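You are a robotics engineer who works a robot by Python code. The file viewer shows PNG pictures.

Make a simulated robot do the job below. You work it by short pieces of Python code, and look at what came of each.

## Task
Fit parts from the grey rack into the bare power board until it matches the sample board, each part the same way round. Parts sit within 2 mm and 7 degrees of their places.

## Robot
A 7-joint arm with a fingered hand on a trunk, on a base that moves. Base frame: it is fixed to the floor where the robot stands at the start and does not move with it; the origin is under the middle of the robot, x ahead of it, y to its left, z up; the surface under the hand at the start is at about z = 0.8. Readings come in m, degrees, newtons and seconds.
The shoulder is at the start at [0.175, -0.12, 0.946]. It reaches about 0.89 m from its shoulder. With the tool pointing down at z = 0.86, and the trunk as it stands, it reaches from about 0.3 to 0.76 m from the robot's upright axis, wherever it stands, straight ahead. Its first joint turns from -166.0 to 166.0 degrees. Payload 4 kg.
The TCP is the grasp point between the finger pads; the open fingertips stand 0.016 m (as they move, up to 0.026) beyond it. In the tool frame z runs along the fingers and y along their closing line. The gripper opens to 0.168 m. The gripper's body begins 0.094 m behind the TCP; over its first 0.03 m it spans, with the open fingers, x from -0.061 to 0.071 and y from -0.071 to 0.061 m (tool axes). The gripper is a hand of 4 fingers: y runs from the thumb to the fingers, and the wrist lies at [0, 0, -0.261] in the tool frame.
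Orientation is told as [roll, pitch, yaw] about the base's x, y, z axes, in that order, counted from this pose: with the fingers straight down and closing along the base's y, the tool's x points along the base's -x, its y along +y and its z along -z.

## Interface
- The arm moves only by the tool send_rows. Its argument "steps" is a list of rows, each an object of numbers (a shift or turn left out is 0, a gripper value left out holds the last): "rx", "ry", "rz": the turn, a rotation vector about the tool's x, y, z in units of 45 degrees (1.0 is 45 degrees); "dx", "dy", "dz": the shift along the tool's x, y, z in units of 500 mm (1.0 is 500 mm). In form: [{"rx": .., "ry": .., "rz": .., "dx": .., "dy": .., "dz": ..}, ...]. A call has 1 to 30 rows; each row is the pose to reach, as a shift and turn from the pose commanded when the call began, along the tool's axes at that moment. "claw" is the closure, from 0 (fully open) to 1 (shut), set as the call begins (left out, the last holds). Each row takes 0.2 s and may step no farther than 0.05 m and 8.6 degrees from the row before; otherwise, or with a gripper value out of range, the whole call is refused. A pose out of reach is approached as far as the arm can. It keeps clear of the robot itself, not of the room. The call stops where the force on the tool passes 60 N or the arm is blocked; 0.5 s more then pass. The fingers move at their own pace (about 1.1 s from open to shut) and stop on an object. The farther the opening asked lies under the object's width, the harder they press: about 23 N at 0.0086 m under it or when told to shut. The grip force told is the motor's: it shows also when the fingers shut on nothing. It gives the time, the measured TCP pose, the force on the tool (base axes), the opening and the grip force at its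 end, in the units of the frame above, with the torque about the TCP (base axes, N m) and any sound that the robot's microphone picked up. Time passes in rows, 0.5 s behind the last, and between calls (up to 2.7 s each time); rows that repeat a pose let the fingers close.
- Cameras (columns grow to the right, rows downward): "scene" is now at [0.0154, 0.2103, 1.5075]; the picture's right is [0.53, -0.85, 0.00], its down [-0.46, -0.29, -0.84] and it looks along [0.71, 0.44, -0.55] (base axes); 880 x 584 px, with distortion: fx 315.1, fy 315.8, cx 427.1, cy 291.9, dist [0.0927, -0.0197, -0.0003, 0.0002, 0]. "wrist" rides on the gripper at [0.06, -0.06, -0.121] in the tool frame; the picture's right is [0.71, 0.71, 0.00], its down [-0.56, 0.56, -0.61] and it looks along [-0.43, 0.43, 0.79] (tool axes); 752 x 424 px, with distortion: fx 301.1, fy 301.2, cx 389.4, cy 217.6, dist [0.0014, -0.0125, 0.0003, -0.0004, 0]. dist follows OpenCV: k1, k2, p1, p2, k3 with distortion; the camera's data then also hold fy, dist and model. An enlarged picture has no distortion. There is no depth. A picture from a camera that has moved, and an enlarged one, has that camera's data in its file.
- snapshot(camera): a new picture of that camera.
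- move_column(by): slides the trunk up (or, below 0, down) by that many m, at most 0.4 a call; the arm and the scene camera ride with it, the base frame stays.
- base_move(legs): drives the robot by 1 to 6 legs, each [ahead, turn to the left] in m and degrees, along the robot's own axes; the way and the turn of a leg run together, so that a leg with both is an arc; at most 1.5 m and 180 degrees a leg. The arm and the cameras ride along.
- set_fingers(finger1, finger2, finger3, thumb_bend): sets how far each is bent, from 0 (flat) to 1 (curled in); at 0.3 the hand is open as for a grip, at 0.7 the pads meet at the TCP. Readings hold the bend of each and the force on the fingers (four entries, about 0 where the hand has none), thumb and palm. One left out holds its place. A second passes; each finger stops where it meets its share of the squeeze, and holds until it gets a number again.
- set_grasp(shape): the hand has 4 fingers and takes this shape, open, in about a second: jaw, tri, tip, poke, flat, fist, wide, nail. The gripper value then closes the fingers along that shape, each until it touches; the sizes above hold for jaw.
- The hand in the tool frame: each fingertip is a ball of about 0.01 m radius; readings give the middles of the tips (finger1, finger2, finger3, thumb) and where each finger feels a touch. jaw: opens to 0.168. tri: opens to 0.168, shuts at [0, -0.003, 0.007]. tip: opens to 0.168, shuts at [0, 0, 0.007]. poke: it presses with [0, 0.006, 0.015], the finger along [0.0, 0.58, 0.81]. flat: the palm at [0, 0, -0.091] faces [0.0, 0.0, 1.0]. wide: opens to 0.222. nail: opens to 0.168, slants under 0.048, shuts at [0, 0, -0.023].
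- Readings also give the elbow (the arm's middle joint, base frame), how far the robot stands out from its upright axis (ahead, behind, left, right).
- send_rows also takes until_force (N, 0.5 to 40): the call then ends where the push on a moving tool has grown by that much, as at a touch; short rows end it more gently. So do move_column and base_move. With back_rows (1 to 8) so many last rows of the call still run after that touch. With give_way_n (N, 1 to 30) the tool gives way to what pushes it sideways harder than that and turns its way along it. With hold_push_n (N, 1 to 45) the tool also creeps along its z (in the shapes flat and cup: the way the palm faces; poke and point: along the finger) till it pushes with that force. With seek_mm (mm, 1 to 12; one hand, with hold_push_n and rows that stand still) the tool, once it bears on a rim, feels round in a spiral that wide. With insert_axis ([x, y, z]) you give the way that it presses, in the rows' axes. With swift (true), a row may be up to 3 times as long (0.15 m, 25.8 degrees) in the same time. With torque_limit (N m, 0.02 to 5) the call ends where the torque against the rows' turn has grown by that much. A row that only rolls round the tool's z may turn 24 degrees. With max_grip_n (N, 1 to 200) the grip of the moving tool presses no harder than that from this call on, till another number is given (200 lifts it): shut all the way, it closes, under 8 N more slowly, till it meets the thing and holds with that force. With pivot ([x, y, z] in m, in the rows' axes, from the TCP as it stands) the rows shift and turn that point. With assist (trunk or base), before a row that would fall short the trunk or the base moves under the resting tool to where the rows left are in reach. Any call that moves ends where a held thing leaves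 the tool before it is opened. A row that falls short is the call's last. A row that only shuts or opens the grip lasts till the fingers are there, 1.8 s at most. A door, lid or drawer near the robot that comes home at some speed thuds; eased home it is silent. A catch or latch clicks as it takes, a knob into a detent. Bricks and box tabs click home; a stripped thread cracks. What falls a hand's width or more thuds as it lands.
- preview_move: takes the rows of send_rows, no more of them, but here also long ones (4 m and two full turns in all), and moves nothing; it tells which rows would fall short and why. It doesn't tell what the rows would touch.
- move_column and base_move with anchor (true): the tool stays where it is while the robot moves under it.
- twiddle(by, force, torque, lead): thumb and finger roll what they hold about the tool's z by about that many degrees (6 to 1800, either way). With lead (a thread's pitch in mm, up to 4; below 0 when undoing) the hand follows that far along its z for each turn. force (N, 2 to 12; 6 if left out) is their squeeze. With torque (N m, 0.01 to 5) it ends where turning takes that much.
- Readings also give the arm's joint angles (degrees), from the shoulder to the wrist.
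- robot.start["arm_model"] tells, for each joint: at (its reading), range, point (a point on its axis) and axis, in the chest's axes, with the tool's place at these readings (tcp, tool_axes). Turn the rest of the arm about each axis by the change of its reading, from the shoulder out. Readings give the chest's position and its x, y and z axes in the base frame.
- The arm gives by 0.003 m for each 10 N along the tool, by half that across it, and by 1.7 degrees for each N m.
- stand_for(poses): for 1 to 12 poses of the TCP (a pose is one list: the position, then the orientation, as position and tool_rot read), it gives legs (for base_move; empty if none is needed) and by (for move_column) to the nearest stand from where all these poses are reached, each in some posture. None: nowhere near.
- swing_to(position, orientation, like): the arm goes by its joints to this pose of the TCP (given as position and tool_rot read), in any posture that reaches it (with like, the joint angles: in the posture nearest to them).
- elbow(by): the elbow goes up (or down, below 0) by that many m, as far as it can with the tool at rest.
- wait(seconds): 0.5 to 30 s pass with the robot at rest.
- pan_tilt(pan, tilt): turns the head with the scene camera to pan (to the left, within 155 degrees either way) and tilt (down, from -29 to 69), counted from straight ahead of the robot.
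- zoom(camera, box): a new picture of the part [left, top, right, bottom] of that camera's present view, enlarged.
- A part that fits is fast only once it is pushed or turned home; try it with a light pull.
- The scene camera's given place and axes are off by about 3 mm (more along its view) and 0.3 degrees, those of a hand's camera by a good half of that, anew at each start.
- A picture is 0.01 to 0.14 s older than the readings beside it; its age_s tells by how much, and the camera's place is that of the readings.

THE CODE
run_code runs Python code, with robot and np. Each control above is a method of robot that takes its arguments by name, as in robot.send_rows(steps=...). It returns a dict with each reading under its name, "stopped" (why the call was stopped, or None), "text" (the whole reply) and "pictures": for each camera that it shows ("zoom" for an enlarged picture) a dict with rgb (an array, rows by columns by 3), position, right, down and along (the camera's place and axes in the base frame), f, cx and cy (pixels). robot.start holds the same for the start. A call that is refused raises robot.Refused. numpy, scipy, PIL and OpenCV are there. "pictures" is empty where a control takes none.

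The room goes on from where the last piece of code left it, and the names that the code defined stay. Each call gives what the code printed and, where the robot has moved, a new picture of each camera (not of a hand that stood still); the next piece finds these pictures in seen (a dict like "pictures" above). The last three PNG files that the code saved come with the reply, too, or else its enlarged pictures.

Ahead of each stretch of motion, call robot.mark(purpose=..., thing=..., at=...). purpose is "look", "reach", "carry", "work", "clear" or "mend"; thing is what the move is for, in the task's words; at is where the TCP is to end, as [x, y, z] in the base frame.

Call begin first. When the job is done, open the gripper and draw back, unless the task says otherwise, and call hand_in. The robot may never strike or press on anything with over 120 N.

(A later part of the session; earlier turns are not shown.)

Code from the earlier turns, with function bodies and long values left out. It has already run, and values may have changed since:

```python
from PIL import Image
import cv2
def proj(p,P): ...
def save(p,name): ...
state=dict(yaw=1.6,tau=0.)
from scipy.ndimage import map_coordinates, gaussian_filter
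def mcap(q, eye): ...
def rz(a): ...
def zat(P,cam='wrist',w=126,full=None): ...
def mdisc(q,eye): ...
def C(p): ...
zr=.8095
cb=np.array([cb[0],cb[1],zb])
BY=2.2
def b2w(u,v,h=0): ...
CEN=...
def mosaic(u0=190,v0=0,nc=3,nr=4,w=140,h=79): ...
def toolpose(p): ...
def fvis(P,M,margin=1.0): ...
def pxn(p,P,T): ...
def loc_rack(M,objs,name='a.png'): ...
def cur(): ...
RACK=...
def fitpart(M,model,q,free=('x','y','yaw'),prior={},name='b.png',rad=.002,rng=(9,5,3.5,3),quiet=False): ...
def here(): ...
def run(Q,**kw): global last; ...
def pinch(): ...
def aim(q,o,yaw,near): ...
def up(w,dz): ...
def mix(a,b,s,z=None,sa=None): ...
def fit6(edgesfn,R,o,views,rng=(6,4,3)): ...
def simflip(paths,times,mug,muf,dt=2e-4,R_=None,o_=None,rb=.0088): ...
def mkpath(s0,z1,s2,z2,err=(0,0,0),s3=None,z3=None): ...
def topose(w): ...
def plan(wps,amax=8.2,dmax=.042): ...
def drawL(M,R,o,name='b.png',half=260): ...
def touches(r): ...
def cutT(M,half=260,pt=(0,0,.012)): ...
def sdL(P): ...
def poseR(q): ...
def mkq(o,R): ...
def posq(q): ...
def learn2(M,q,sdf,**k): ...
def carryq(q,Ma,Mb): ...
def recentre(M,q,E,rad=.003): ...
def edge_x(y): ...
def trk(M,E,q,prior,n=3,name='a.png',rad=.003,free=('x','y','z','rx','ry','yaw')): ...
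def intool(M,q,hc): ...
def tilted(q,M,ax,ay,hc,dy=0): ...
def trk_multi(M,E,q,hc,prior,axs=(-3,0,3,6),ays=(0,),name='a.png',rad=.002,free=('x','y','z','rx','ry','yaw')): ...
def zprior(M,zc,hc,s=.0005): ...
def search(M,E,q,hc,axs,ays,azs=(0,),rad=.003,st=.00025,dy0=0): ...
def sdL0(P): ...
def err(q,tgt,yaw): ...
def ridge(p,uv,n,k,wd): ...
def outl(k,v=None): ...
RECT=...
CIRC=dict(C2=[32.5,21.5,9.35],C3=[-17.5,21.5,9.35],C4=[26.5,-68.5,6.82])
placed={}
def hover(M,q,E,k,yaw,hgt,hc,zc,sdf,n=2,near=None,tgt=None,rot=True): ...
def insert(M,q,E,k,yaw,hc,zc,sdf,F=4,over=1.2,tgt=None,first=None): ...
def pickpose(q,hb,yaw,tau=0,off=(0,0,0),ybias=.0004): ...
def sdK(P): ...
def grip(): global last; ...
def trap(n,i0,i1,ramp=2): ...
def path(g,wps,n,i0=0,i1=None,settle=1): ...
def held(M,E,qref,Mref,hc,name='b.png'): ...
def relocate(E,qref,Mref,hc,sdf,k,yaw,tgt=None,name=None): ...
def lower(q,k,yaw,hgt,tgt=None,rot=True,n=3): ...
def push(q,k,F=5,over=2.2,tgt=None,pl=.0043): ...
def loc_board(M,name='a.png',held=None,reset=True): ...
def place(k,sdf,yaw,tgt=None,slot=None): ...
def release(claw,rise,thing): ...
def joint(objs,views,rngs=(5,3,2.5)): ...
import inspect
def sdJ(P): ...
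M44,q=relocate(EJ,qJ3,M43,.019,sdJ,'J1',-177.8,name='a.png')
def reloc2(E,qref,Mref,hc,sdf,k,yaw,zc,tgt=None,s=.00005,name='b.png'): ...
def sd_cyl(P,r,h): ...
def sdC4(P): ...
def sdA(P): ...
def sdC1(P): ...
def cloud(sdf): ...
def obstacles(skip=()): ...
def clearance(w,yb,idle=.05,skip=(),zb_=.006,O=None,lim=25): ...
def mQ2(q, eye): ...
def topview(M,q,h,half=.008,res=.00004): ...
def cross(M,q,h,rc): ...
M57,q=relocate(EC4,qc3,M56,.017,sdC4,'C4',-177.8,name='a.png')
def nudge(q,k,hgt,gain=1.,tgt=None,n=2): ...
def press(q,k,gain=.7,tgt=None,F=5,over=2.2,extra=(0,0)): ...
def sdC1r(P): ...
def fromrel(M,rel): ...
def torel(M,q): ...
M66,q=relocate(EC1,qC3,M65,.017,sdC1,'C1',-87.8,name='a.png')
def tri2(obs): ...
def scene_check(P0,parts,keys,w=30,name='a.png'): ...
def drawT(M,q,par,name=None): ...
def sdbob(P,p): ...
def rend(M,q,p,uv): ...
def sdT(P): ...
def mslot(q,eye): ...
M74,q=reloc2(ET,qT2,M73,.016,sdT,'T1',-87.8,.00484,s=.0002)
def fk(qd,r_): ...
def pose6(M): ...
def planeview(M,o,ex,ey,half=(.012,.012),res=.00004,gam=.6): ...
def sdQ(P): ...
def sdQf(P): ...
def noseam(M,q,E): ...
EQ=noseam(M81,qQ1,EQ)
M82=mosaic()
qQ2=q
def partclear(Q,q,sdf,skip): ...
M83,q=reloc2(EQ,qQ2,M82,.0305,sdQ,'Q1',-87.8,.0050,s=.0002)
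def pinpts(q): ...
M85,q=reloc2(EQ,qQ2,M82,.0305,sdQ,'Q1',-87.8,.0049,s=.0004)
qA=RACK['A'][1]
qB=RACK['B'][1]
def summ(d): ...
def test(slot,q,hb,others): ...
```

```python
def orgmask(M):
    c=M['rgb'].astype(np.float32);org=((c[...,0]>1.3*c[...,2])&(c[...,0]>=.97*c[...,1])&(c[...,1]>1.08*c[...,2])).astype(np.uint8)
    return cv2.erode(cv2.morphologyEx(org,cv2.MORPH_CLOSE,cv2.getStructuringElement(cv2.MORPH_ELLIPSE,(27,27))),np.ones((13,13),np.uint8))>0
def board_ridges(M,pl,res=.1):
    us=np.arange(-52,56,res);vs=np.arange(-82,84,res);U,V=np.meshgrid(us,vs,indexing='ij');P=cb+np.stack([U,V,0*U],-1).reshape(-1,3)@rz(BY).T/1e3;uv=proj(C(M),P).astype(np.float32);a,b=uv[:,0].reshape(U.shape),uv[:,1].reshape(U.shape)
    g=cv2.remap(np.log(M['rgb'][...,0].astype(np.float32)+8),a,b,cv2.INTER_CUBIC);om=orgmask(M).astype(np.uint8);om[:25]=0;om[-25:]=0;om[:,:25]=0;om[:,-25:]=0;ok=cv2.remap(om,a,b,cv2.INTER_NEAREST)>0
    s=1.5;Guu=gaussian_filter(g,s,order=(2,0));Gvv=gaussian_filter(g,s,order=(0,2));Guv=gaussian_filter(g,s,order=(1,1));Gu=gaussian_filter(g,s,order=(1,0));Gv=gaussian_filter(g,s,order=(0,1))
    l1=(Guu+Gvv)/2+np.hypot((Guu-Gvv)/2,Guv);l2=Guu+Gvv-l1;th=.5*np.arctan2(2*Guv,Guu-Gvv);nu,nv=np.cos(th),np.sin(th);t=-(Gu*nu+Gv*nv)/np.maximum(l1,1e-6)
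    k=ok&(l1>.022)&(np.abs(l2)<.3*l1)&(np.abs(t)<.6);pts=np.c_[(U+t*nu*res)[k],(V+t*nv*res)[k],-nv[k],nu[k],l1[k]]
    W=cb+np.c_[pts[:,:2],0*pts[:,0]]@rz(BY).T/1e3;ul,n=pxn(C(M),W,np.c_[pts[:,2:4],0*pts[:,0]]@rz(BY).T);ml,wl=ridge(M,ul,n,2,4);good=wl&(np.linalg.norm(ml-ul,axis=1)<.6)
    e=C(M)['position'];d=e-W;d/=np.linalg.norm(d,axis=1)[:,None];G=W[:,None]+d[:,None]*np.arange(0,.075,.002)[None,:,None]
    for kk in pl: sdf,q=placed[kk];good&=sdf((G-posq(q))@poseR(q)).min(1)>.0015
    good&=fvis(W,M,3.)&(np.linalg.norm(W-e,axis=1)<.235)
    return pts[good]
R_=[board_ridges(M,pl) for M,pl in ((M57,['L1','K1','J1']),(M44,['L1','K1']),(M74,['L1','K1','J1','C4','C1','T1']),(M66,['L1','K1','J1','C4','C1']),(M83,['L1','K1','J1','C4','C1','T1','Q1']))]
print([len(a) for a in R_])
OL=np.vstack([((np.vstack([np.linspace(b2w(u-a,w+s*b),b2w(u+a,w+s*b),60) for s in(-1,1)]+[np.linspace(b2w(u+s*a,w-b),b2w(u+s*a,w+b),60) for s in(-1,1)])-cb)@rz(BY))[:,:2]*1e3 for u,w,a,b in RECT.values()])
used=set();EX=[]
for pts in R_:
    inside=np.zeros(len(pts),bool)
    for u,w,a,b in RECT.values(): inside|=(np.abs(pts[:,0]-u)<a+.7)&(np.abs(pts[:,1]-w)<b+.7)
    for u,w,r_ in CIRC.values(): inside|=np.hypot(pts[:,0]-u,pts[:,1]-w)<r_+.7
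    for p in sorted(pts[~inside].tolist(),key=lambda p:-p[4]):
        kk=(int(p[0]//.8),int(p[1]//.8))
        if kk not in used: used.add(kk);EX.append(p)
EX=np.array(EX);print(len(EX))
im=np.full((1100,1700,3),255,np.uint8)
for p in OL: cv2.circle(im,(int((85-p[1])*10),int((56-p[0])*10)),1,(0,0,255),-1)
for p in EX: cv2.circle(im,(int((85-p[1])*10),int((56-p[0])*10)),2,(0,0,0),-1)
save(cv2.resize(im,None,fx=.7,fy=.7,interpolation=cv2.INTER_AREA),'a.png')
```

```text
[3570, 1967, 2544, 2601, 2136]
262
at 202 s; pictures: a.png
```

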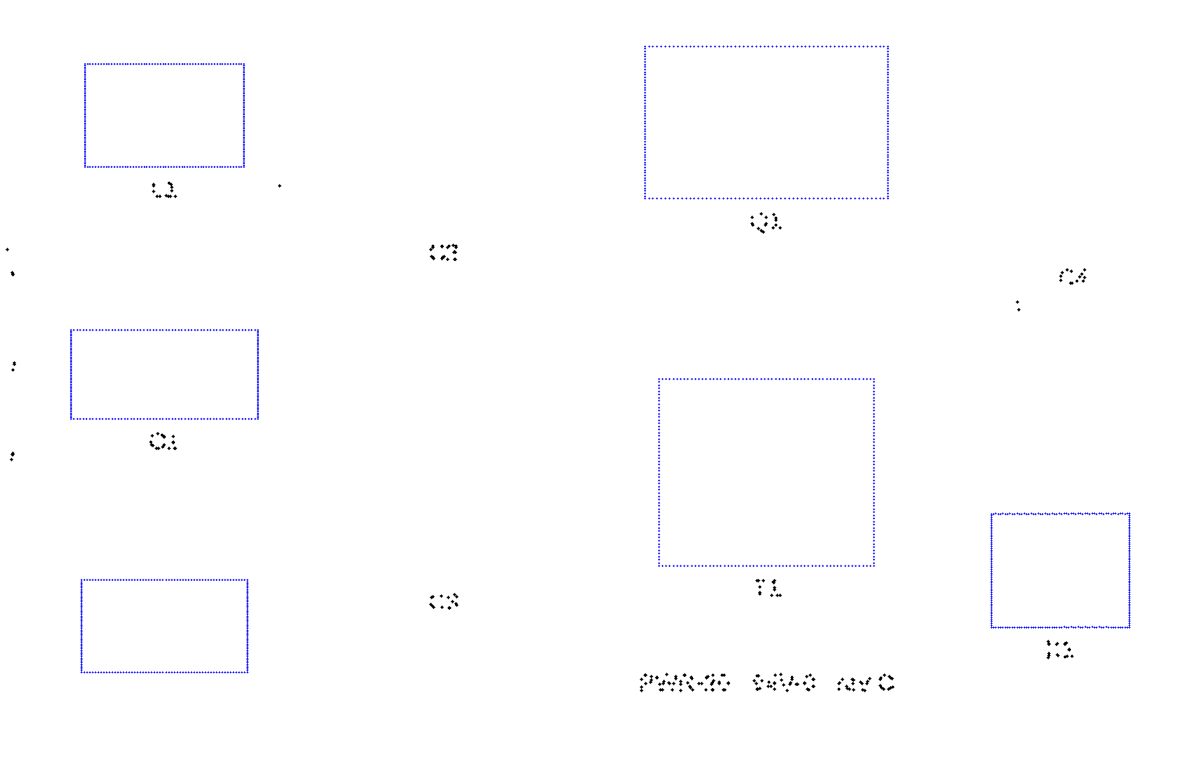

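```python
EX=EX[(EX[:,1]<79)&~((np.abs(EX[:,1]-45)<2)&(np.abs(EX[:,0]-29.5)<3))&~((np.abs(EX[:,1]+60.5)<1.5)&(np.abs(EX[:,0]-12)<2))]
EXP=cb+np.c_[EX[:,:2],0*EX[:,0]]@rz(BY).T/1e3;EXT=np.c_[EX[:,2:4],0*EX[:,0]]@rz(BY).T
loc_board0=loc_board;src=inspect.getsource(loc_board0)
src=src.replace("L=[outl(k) for k in keys];","L=[outl(k) for k in HN]+[(EXP,EXT)];").replace("P0=np.array([b2w(*h_) for k in keys for h_ in HN[k]])","P0=np.array([b2w(*h_) for k in keys for h_ in HN[k]]+[b2w(0,300)])").replace("ridge(M,ul,n,(9,7,5,3,2)[it],4)","ridge(M,ul,n,(7,5,3,2,2)[it],4)")
exec(src)
sp=dict(state)
for M in (M85,):
    print((toolpose(M)[0]*1e3).round(2));loc_board(M,name='a.png')
state.update(sp)
gA=pickpose(qA,.0265,2.2,ybias=.0003)
print(summ(clearance(here(),19.5,.05,zb_=.007,skip=('Q1*',))))
r=release(0.875,.022,'transistor Q1 on its heat sink')
robot.mark(purpose='reach',thing='brown capacitor for C3',at=[float(v) for v in gA[:3]])
g=up(gA,.021);g[0]+=.0025
Q=path(g,[(3,.12,.902),(7,.55,.900),(12,.98,.878)],14,i0=0,i1=13,settle=1)
print([summ(clearance(w,22,.05)) for w in Q])
r=run(Q,claw=0.85)
```

```text
[636.11 611.97 866.38]
board: rot [-0.07  0.04 -0.14] sd at part [0.02 0.02 0.06] holes 4 / 4 lines 222 / 222 med px 0.25 TCP [636.11 612.02 866.41] [-87.75   0.28   0.56]
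('T1* pinch', 7.3)
rows 4 max step mm 7.6 deg 0.0
aim [636.1 612.  888.4] [-87.7   0.3   0.3]
t 204.2 stop: None pos [0.634, 0.6134, 0.8861] [-0.6, 0.4, -87.8] F [0.2, 0.2, 0.2] T [0.02, -0.01, 0.01] gap 0.0224 grip 0.0
  bend [0.04, 0.65, 0.04, 0.65] tips [-0.0001, 0.0204, 0.0066] [-0.0002, -0.02, 0.0069] ff [0.0, 0.0, 0.0, 0.0, 0.1, 0.0] []
rows 15 step mm 29.4 deg 8.2
[('Q1* pinch', 14.3), ('Q1* pinch', 18.3), ('Q1* pinch', 23.2), 99, 99, 99, 99, 99, 99, 99, ('A pinch', 23.9), ('A pinch', 21.4), ('A pinch', 15.7), ('A pinch', 11.2), ('A pinch', 11.2)]
aim [710.4 386.9 863.8] [2.2 0.  0. ]
t 207.5 stop: None pos [0.708, 0.3864, 0.8614] [-0.1, 0.2, 2.0] F [-0.1, 0.6, 0.0] T [-0.03, 0.01, -0.01] gap 0.0279 grip 0.0
  bend [0.04, 0.64, 0.04, 0.63] tips [-0.0001, 0.0224, 0.0055] [0.0003, -0.0229, 0.0058] ff [0.0, 0.0, 0.1, 0.0, 0.0, 0.0] []
at 208 s; pictures: scene, wrist, a.png
```

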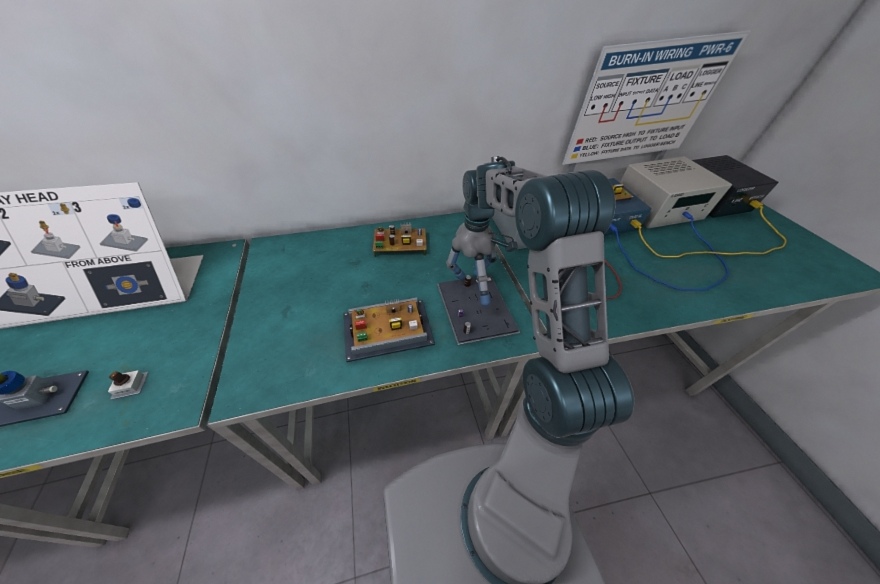

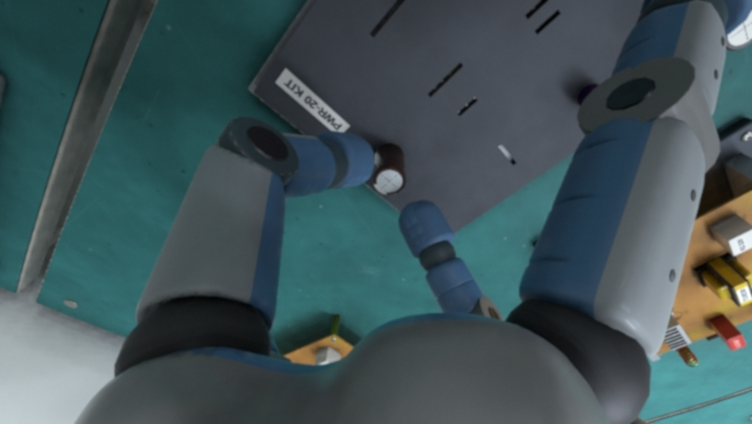

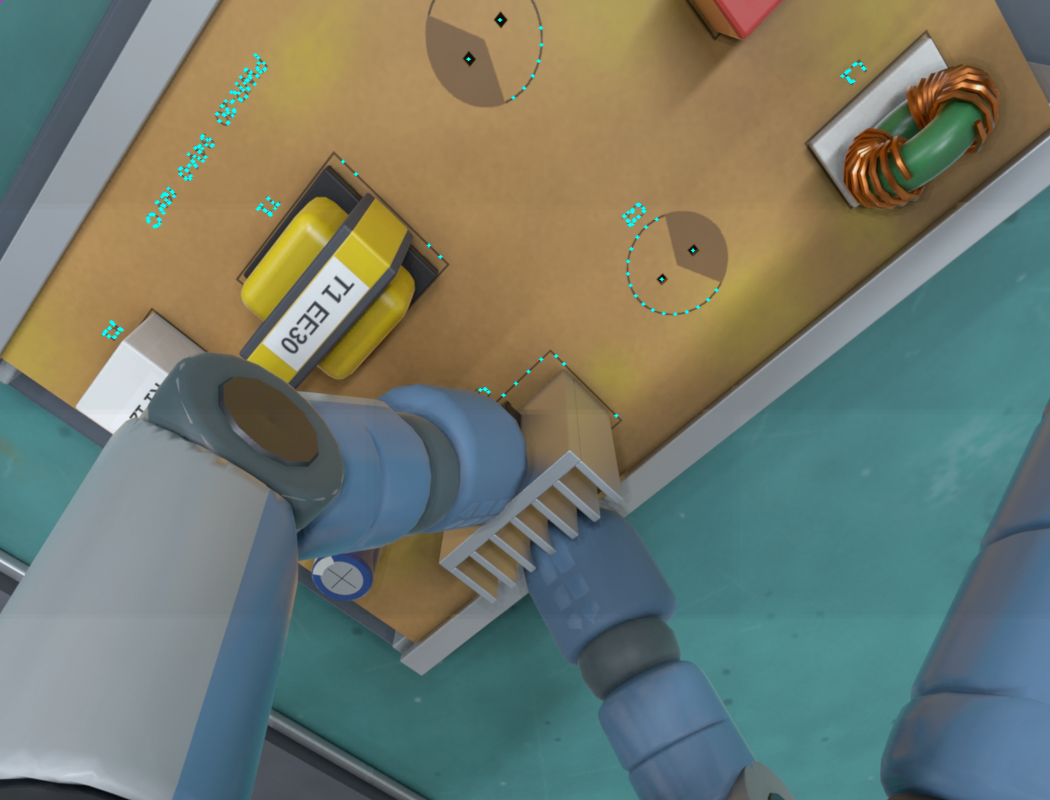

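```python
M86=mosaic();loc_rack(M86,[RACK[k] for k in RACK])
save(zat(b2w(15,-10,12),cam='scene',w=60),'c.png')
Image.fromarray(M86['rgb']).resize((1100,int(1100*M86['rgb'].shape[0]/M86['rgb'].shape[1]))).save('b.png')
```

```text
located: shift [-0.52 -0.82 -1.49] rot [-0.01  0.01  0.06] sd [0.16 0.14 0.11] n 117 med px 0.5 TCP [707.08 385.69 861.85]
at 208 s; pictures: a.png, c.png, b.png
```

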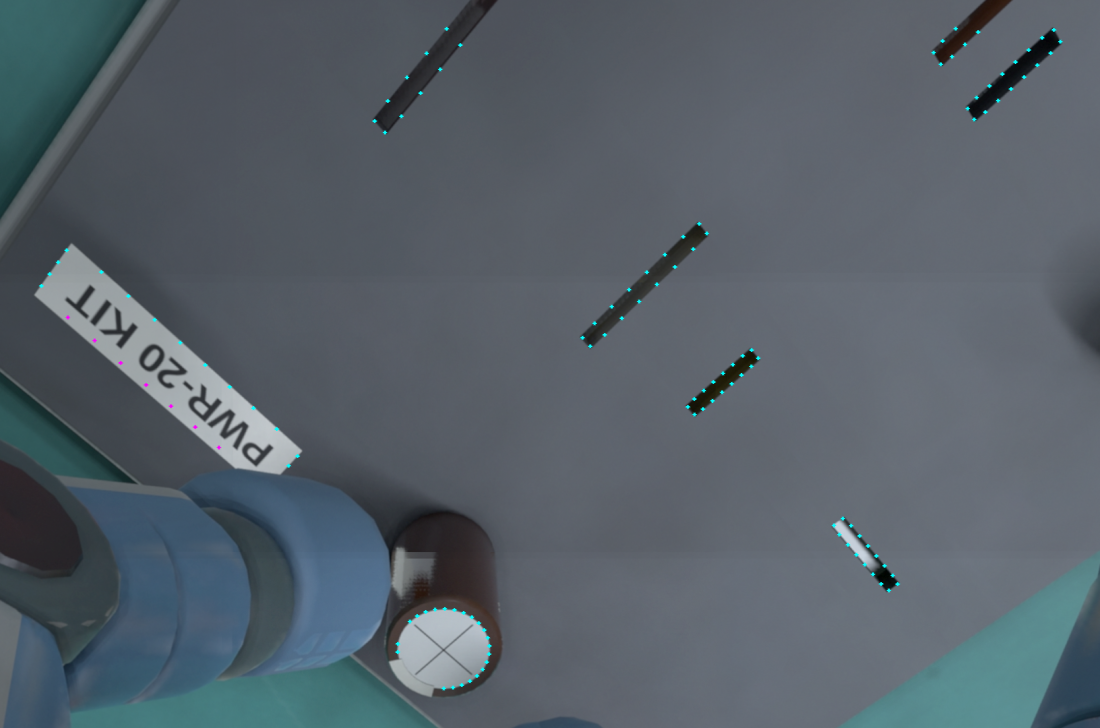

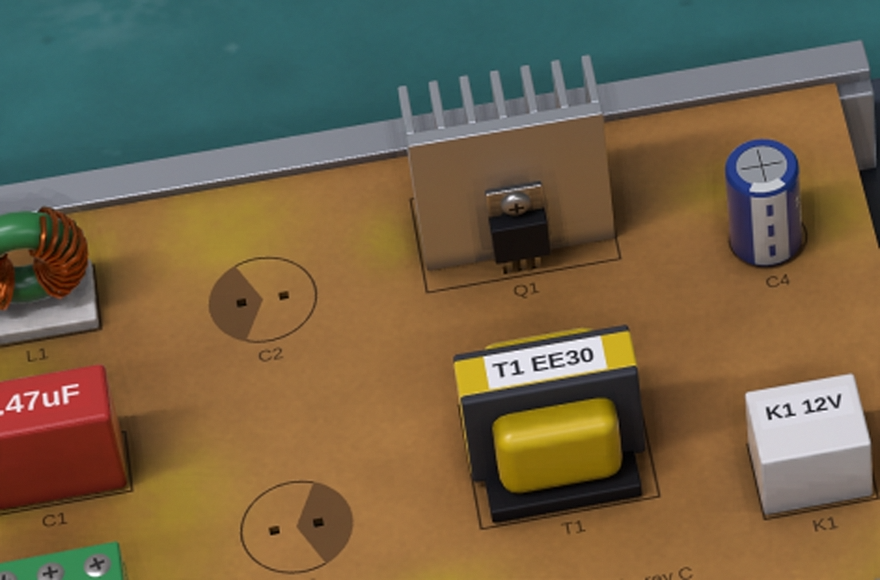

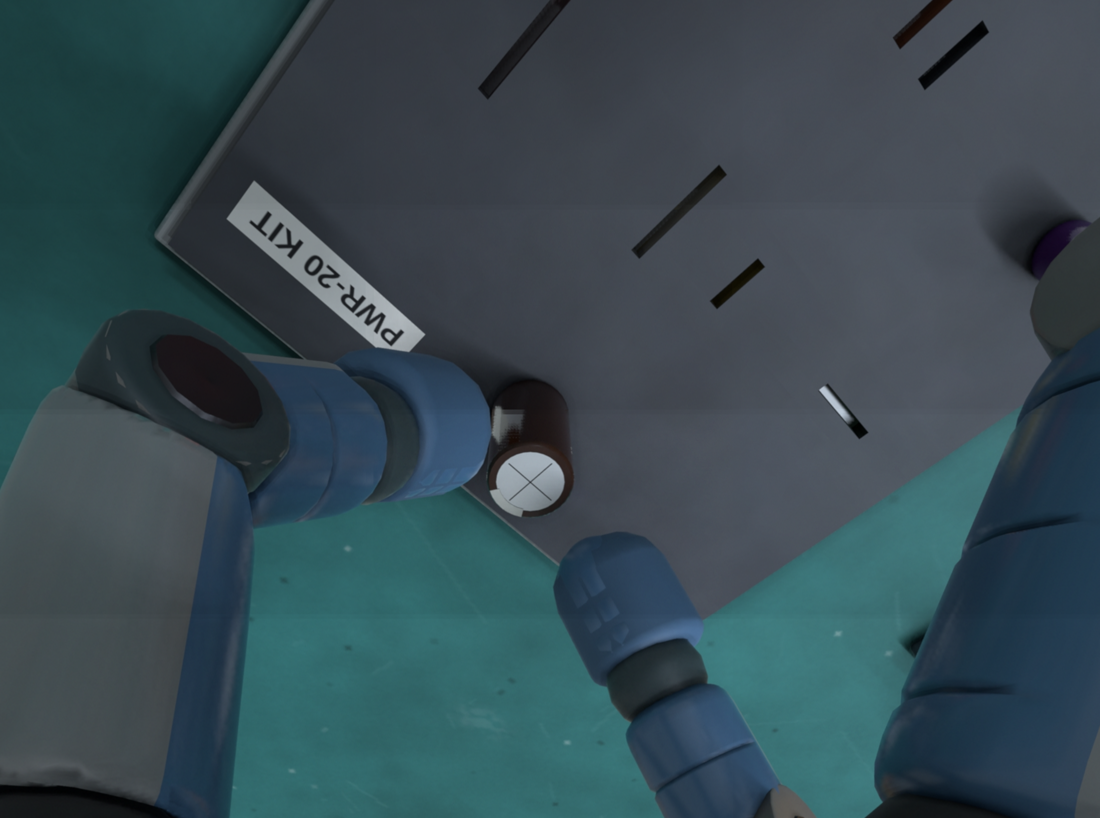

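```python
qd=fitpart(M86,mdisc,qA,free=('x','y'),name=None,rad=.001)
gA=pickpose(qd,.025,2.2,ybias=.0002)
r=run(np.vstack([plan([(up(gA,.014),2),(gA,4)])]),until_force=2.5)
```

```text
part {'x': (707.89, 0.04), 'y': (387.32, 0.04)} n 24 med px 0.03
rows 6 max step mm 4.6 deg 0.0
aim [707.9 387.1 841.3] [2.2 0.  0. ]
t 209.0 stop: None pos [0.7084, 0.3869, 0.8402] [0.0, 0.2, 1.9] F [-0.3, -0.4, 0.6] T [0.01, 0.02, 0.0] gap 0.0279 grip 0.1
  bend [0.04, 0.64, 0.04, 0.63] tips [-0.0001, 0.0224, 0.0055] [0.0003, -0.0229, 0.0058] ff [0.1, 0.0, 0.0, 0.0, 0.1, 0.0] []
at 209 s; pictures: scene, wrist
```

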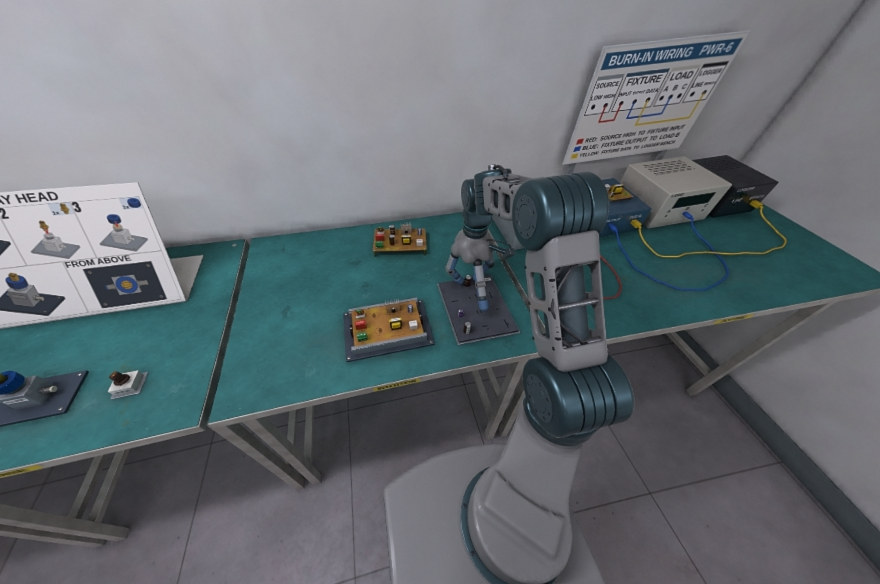

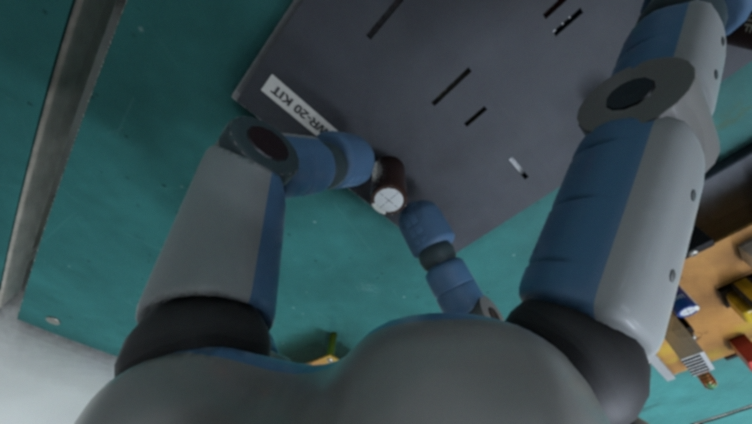

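```python
M87=mosaic();loc_rack(M87,[RACK[k] for k in RACK if k!='lab'],name=None)
qa=dict(x=qd['x'],y=qd['y'],z=zr,yaw=2.2,r=.009,h=.031,rho=.0008,rt=.007)
qa=fitpart(M87,mcap,qa,free=('x','y','r','rt','h'),rad=.001)
intool(M87,qa,.025);a=cross(M87,qa,qa['h'],.005);save(cutT(M87,260),'c.png')
```

```text
located: shift [ 0.44 -1.62 -1.6 ] rot [-0.03  0.01  0.17] sd [0.13 0.17 0.11] n 102 med px 0.26 TCP [707.96 387.13 841.03]
part {'x': (707.65, 0.08), 'y': (387.07, 0.08), 'r': (8.98, 0.03), 'rt': (6.96, 0.03), 'h': (31.09, 0.17)} n 62 med px 0.23
in tool: centre [ 0.29 -0.04  6.53] up axis (deg) [ 0.27 -0.09]
cross: turn -0.35 offset [-0.01 -0.02] score 3277
at 209 s; pictures: b.png, c.png
```

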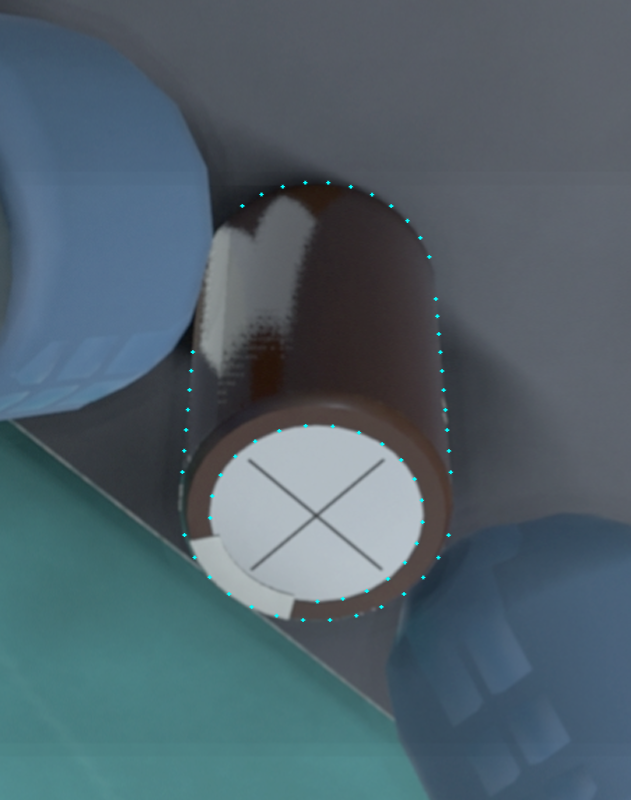

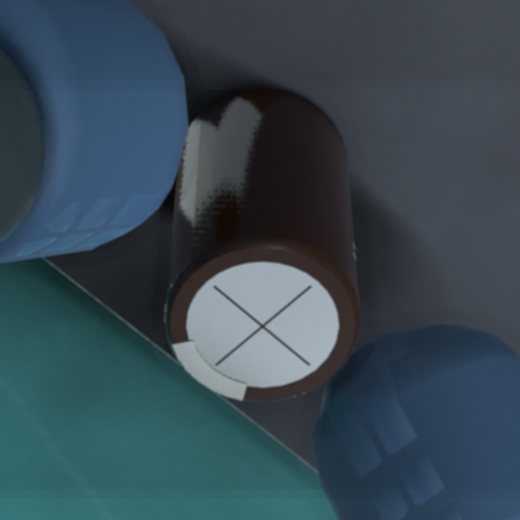

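```python
def sdAr(P): return sd_cyl(P-[0,0,.0008],.0082,.031-.0016)-.0008
def learncap(M,q):
    E=noseam(M,q,learn2(M,q,sdAr,tol=.0004,thr=.2));P=E[0];e=poseR(q).T@(C(M)['position']-posq(q));rad=P[:,:2]/np.linalg.norm(P[:,:2],axis=1)[:,None];c=rad@(e[:2]/np.linalg.norm(e[:2]));rr=np.hypot(P[:,0],P[:,1])
    ok=((P[:,2]>.030)&((rr<.0078)|(c<0)))|((np.abs(c)<.3)&(np.abs(E[1][:,2])>.8))|(P[:,2]<.0012);return tuple(a[ok] for a in E)
qa['yaw']+=a;EA=learncap(M87,qa);print(len(EA[0]))
grip()
```

```text
341
aim [708.  387.1 841. ] [2.2 0.  0. ]
t 210.5 stop: None pos [0.7082, 0.3868, 0.8404] [0.0, 0.2, 1.9] F [0.6, 0.5, 0.1] T [0.01, 0.01, -0.01] gap 0.0162 grip 14.6
  bend [0.14, 0.67, 0.14, 0.66] tips [0.0008, 0.016, 0.0056] [0.0005, -0.015, 0.0047] ff [0.0, 13.3, 0.0, 0.1, 13.2, 0.0] ['mean force: [0.09, 0.1, 0.07]', 'touch: [-, [0.0008, 0.0103, 0.0053], -, [0.0008, -0.0075, 0.0048]]']
t 211.5 stop: None pos [0.7082, 0.3868, 0.8404] [0.0, 0.2, 1.9] F [-0.2, 0.2, -0.2] T [-0.03, -0.01, 0.03] gap 0.1107 grip 12.2
  bend [0.06, 0.67, 0.06, 0.67] tips [0.0008, 0.016, 0.0056] [-0.0004, -0.0155, 0.0066] ff [0.0, 12.3, 0.0, 0.1, 12.4, 0.1] ['mean force: [-0.21, 0.1, -0.07]', 'touch: [-, [0.0005, 0.0086, 0.0053], -, [0.0008, -0.0091, 0.006]]']
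at 212 s; pictures: scene, wrist
```

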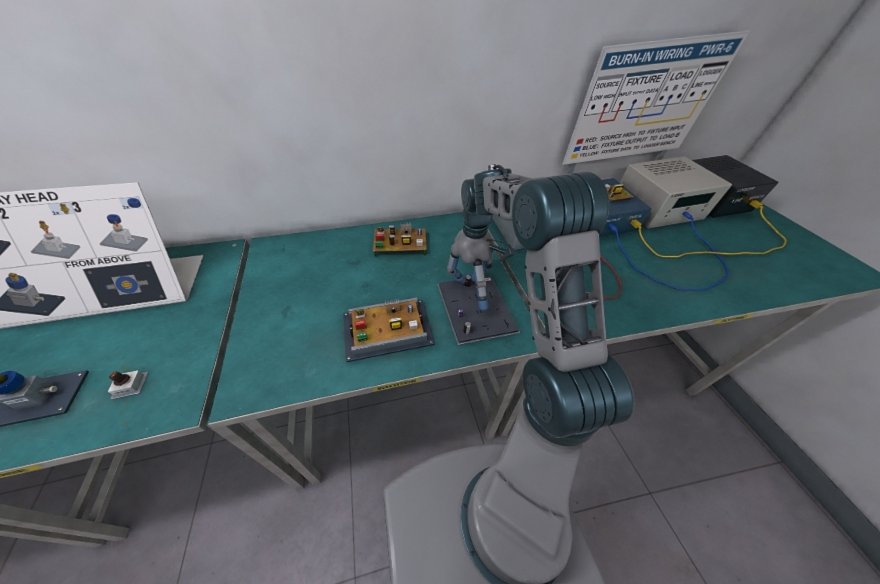

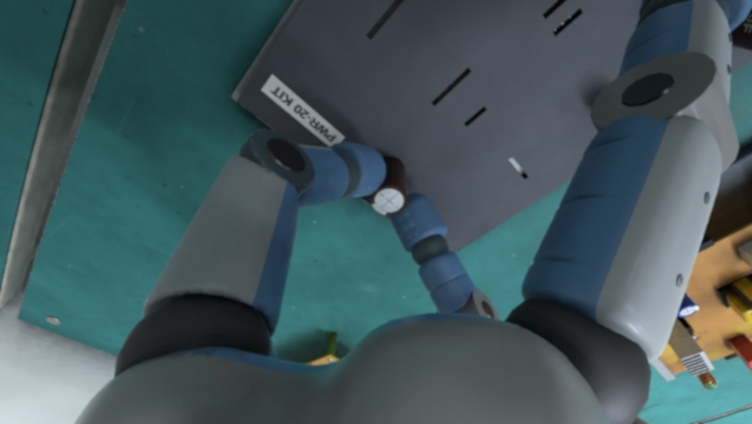

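```python
M88=mosaic();loc_rack(M88,[RACK[k] for k in RACK if k not in('A','lab')],name=None)
q=trk(M88,EA,qa,lambda q:(q['z']-zr-.0011)/.0003,rad=.001)
intool(M88,q,.025);cross(M88,q,qa['h'],.005);qa2=q
qm=fitpart(M88,mcap,q,free=('x','y','z','rx','ry'),rad=0,rng=(4,3,3));intool(M88,qm,.025)
```

```text
located: shift [ 0.45 -1.45 -1.48] rot [-0.01 -0.02  0.11] sd [0.19 0.17 0.13] n 78 med px 0.35 TCP [707.85 387.11 841.34]
track {'x': (707.24, 0.09), 'y': (386.69, 0.18), 'z': (810.53, 0.19), 'rx': (-0.52, 0.25), 'ry': (0.02, 0.11), 'yaw': (2.11, 0.28)} n [330] med px 0.03
in tool: centre [ 0.58 -0.16  5.81] up axis (deg) [0.19 0.38]
cross: turn 0.02 offset [-0.   -0.02] score 3394
part {'x': (707.13, 0.14), 'y': (386.68, 0.22), 'z': (810.63, 0.3), 'rx': (-0.45, 0.25), 'ry': (0.18, 0.17)} n 53 med px 0.23
in tool: centre [ 0.62 -0.2   5.71] up axis (deg) [0.04 0.3 ]
at 212 s; pictures: a.png, b.png
```

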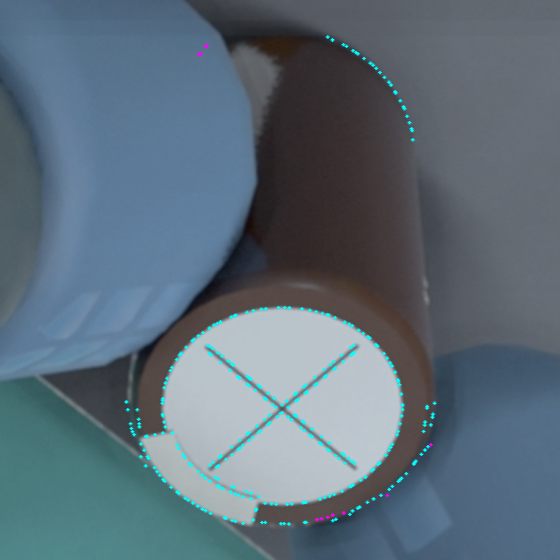

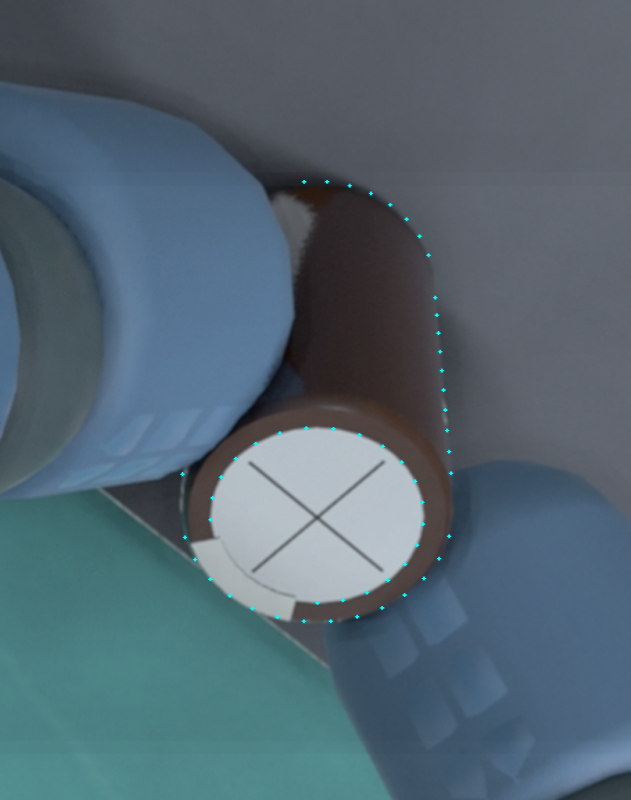

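```python
qa2=trk(M88,EA,qa2,zprior(M88,.0055,.025,s=.00003),rad=0,name=None);intool(M88,qa2,.025)
robot.mark(purpose='carry',thing='brown capacitor C3',at=[float(v) for v in b2w(*CEN['C3'],30.5)])
g=aim(qa2,b2w(*CEN['C3'],9),-87.8,-87.8);print(g*[1e3,1e3,1e3,1,1,1]);g[:2]-=[.0018,.0008]
Q=path(g,[(2,0,.850),(5,.05,.895),(10,.55,.914),(15,.985,.904)],19,i0=3,i1=16,settle=2)
print([summ(clearance(w,15.5,.15,skip=('A',))) for w in Q]);pcl=partclear(Q,qa2,sdA,('A',));print(pcl)
if min(pcl)>8: r=run(Q)
```

```text
track {'x': (707.12, 0.05), 'y': (386.48, 0.13), 'z': (810.84, 0.03), 'rx': (-0.63, 0.24), 'ry': (-0.02, 0.11), 'yaw': (2.08, 0.28)} n [330] med px 0.24
in tool: centre [ 0.73 -0.32  5.5 ] up axis (deg) [0.22 0.49]
[577.8771 655.638  870.4026 -87.6764  -0.009   -0.6335]
rows 21 step mm 36.7 deg 8.2
[99, 99, 99, 99, 99, 99, 99, 99, 99, 99, 99, 99, 99, 99, 99, 99, ('T1* pinch', 23.8), ('T1* pinch', 19.3), ('C1* pinch', 17.8), ('C1* pinch', 17.8), ('C1* pinch', 17.8)]
[101, 101, 99, 97, 95, 88, 78, 74, 60, 35, 27, 21, 19, 19, 23, 22, 20, 21, 21, 21, 21]
aim [576.1 654.8 870.4] [-87.7  -0.   -0.6]
t 215.8 stop: None pos [0.5778, 0.6563, 0.871] [0.5, 0.0, -87.8] F [0.0, 0.9, -0.6] T [0.01, 0.01, 0.03] gap 0.1112 grip 11.8
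  bend [0.06, 0.67, 0.06, 0.67] tips [0.0008, 0.016, 0.0056] [-0.0004, -0.0155, 0.0066] ff [0.0, 12.1, 0.1, 0.1, 12.1, 0.0] ['mean force: [-0.09, -0.02, -0.59]', 'touch: [-, [0.0015, 0.0084, 0.0057], -, [0.001, -0.0094, 0.0065]]']
at 216 s; pictures: scene, wrist
```

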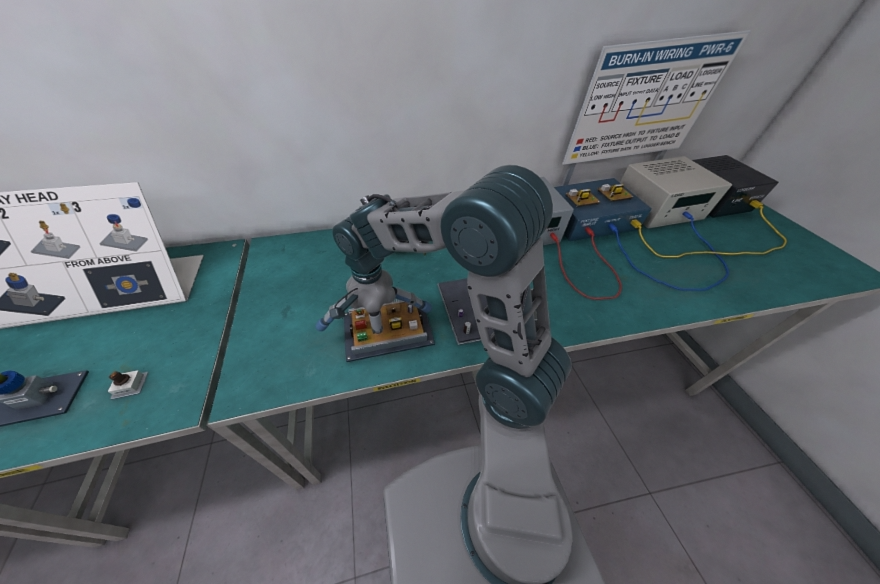

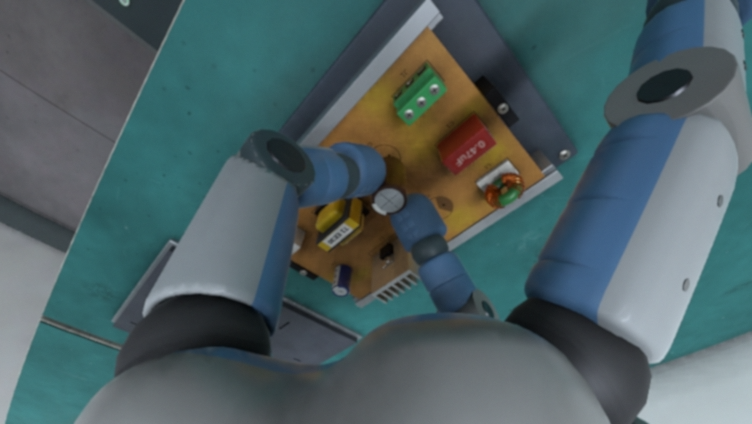

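```python
M89,q=reloc2(EA,qa2,M88,.025,sdA,'C3',-87.8,.0055,s=.00005)
qm=fitpart(M89,mcap,q|{k:qa[k] for k in('r','h','rho','rt')},free=('x','y','rx','ry'),rad=0,rng=(4,3,3));intool(M89,qm,.025);err(qm,b2w(*CEN['C3']),-87.8)
save(zat(b2w(*CEN['C3'],8),cam='scene',w=50),'c.png')
loc_board(M89,held=(sdA,q),name='a.png')
```

```text
board: rot [-0.05  0.02  0.02] sd at part [0.05 0.03 0.11] holes 1 / 1 lines 90 / 94 med px 0.25 TCP [580.44 656.61 870.23] [-87.81   0.02  -0.65]
track {'x': (580.4, 0.19), 'y': (657.14, 0.08), 'z': (839.72, 0.05), 'rx': (-0.28, 0.16), 'ry': (-0.22, 0.34), 'yaw': (0.13, 0.29)} n [290] med px 0.24
in tool: centre [ 0.74 -0.25  5.51] up axis (deg) [0.51 0.28]
pin centre minus target mm [2.85 0.73 4.52] yaw err 0.37 lean [-0.39  0.47]
  body over board 8.82
part {'x': (580.12, 0.14), 'y': (656.95, 0.09), 'rx': (-0.53, 0.19), 'ry': (0.24, 0.27)} n 49 med px 0.3
in tool: centre [ 0.66 -0.33  5.51] up axis (deg) [0.74 0.75]
pin centre minus target mm [2.53 0.52 4.52] yaw err 0.38 lean [0.07 0.72]
board: rot [-0.06  0.02  0.02] sd at part [0.05 0.03 0.11] holes 1 / 1 lines 90 / 93 med px 0.24 TCP [580.44 656.61 870.22] [-87.81   0.02  -0.66]
at 216 s; pictures: b.png, c.png, a.png
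```

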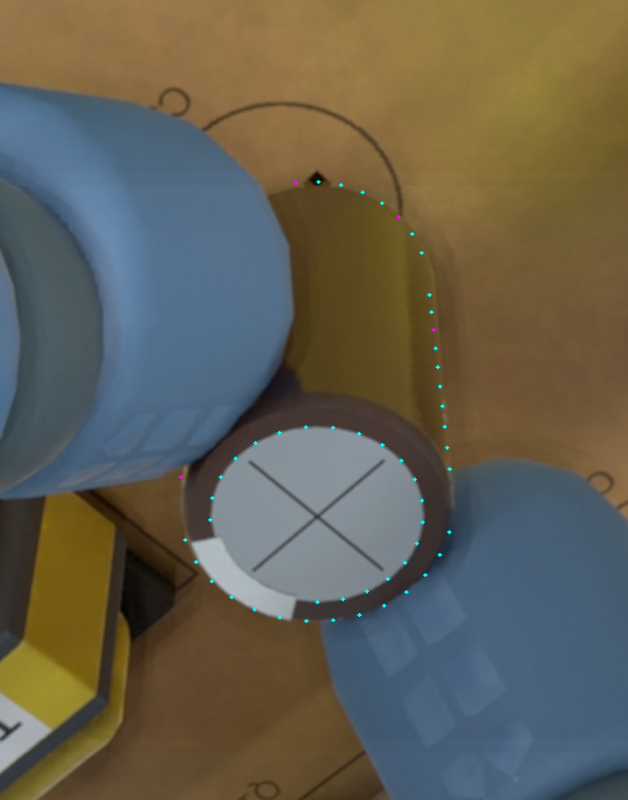

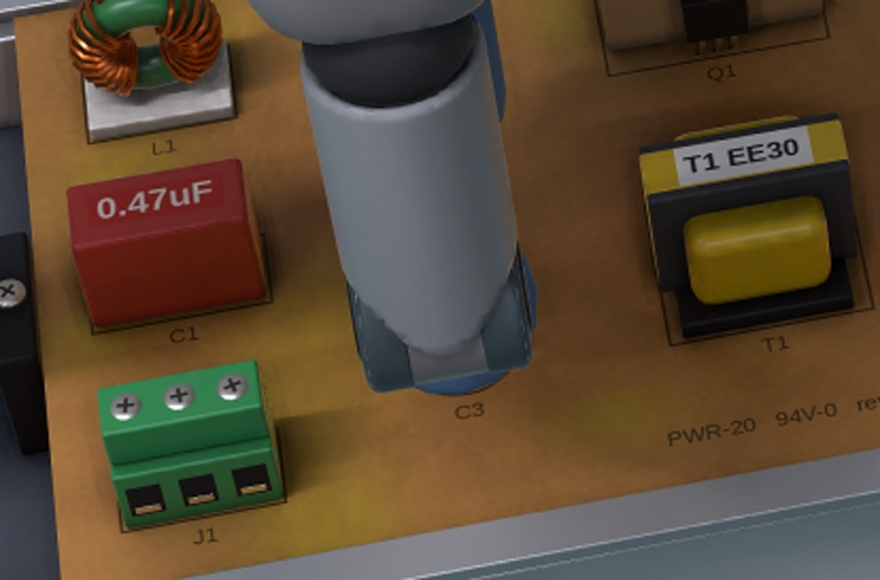

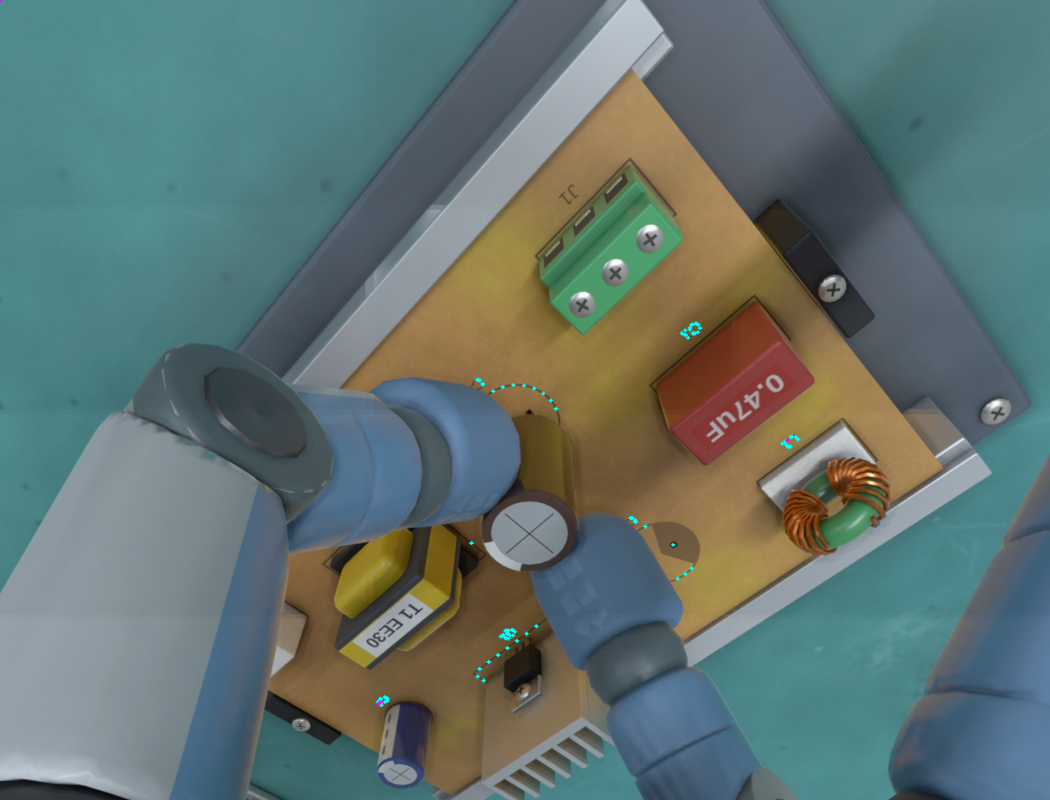

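```python
q=held(M89,EA,qa2,M88,.025,name=None);err(q,b2w(*CEN['C3']),-87.8)
g=here();g[:3]+=b2w(*CEN['C3'],.8)-(posq(q)+poseR(q)@[0,0,-.0043])-[.0004,0,0]
r=run(np.vstack([plan([(g,3)]),[g,g]]))
```

```text
track {'x': (580.28, 0.02), 'y': (657.29, 0.02)} n [289] med px 0.24
  moved in hand [0.05 0.04 0.  ]
pin centre minus target mm [2.71 0.9  4.52] yaw err 0.25 lean [-0.17  0.19]
rows 3 max step mm 2.4 deg 0.0
aim [577.3 655.7 866.5] [-87.7  -0.   -0.6]
t 217.0 stop: None pos [0.5755, 0.6551, 0.8658] [0.5, -0.1, -87.9] F [1.4, 0.1, -0.3] T [0.0, 0.0, -0.01] gap 0.1112 grip 12.3
  bend [0.06, 0.67, 0.06, 0.67] tips [0.0008, 0.016, 0.0056] [-0.0004, -0.0155, 0.0066] ff [0.0, 12.0, 0.1, 0.0, 12.1, 0.0] ['mean force: [-0.18, 0.27, -0.15]', 'touch: [-, [0.0012, 0.0094, 0.006], -, [0.0011, -0.0089, 0.0062]]']
at 217 s; pictures: scene, wrist
```

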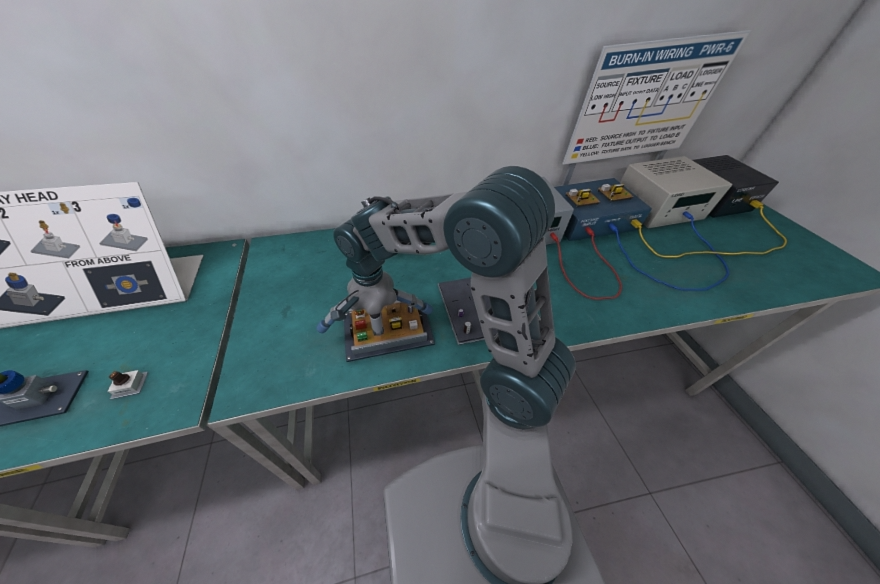

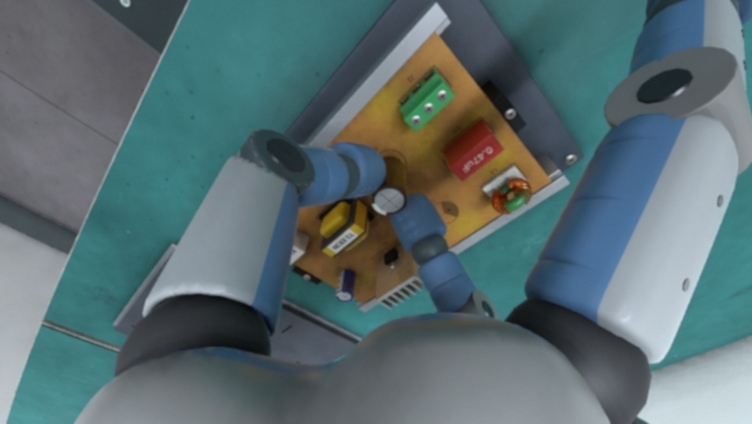

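```python
def capcheck(E,qref,Mref,k,yaw,dims):
    M,q=relocate(E,qref,Mref,.025,sdA,k,yaw,name=None)
    qm=fitpart(M,mcap,q|dims,free=('x','y','rx','ry'),rad=0,rng=(4,3,3),name='a.png');intool(M,qm,.025);err(qm,b2w(*CEN[k]),yaw);return M,q
dimsA={k:qa[k] for k in('r','h','rho','rt')}
M90,q=capcheck(EA,qa2,M88,'C3',-87.8,dimsA)
```

```text
board: rot [-0.02  0.03  0.02] sd at part [0.06 0.03 0.11] holes 1 / 1 lines 87 / 91 med px 0.23 TCP [577.2  655.43 866.9 ] [-87.83  -0.02  -0.61]
track {'x': (577.01, 0.02), 'y': (656.08, 0.02)} n [288] med px 0.24
  moved in hand [0.04 0.04 0.  ]
pin centre minus target mm [-0.57 -0.31  1.19] yaw err 0.23 lean [-0.12  0.23]
  body over board 5.49
part {'x': (577.42, 0.11), 'y': (655.99, 0.08), 'rx': (-0.08, 0.16), 'ry': (-0.81, 0.23)} n 52 med px 0.42
in tool: centre [ 0.71 -0.22  5.51] up axis (deg) [ 0.33 -0.32]
pin centre minus target mm [-0.09 -0.4   1.19] yaw err 0.23 lean [-0.94  0.31]
at 217 s; pictures: b.png, a.png
```

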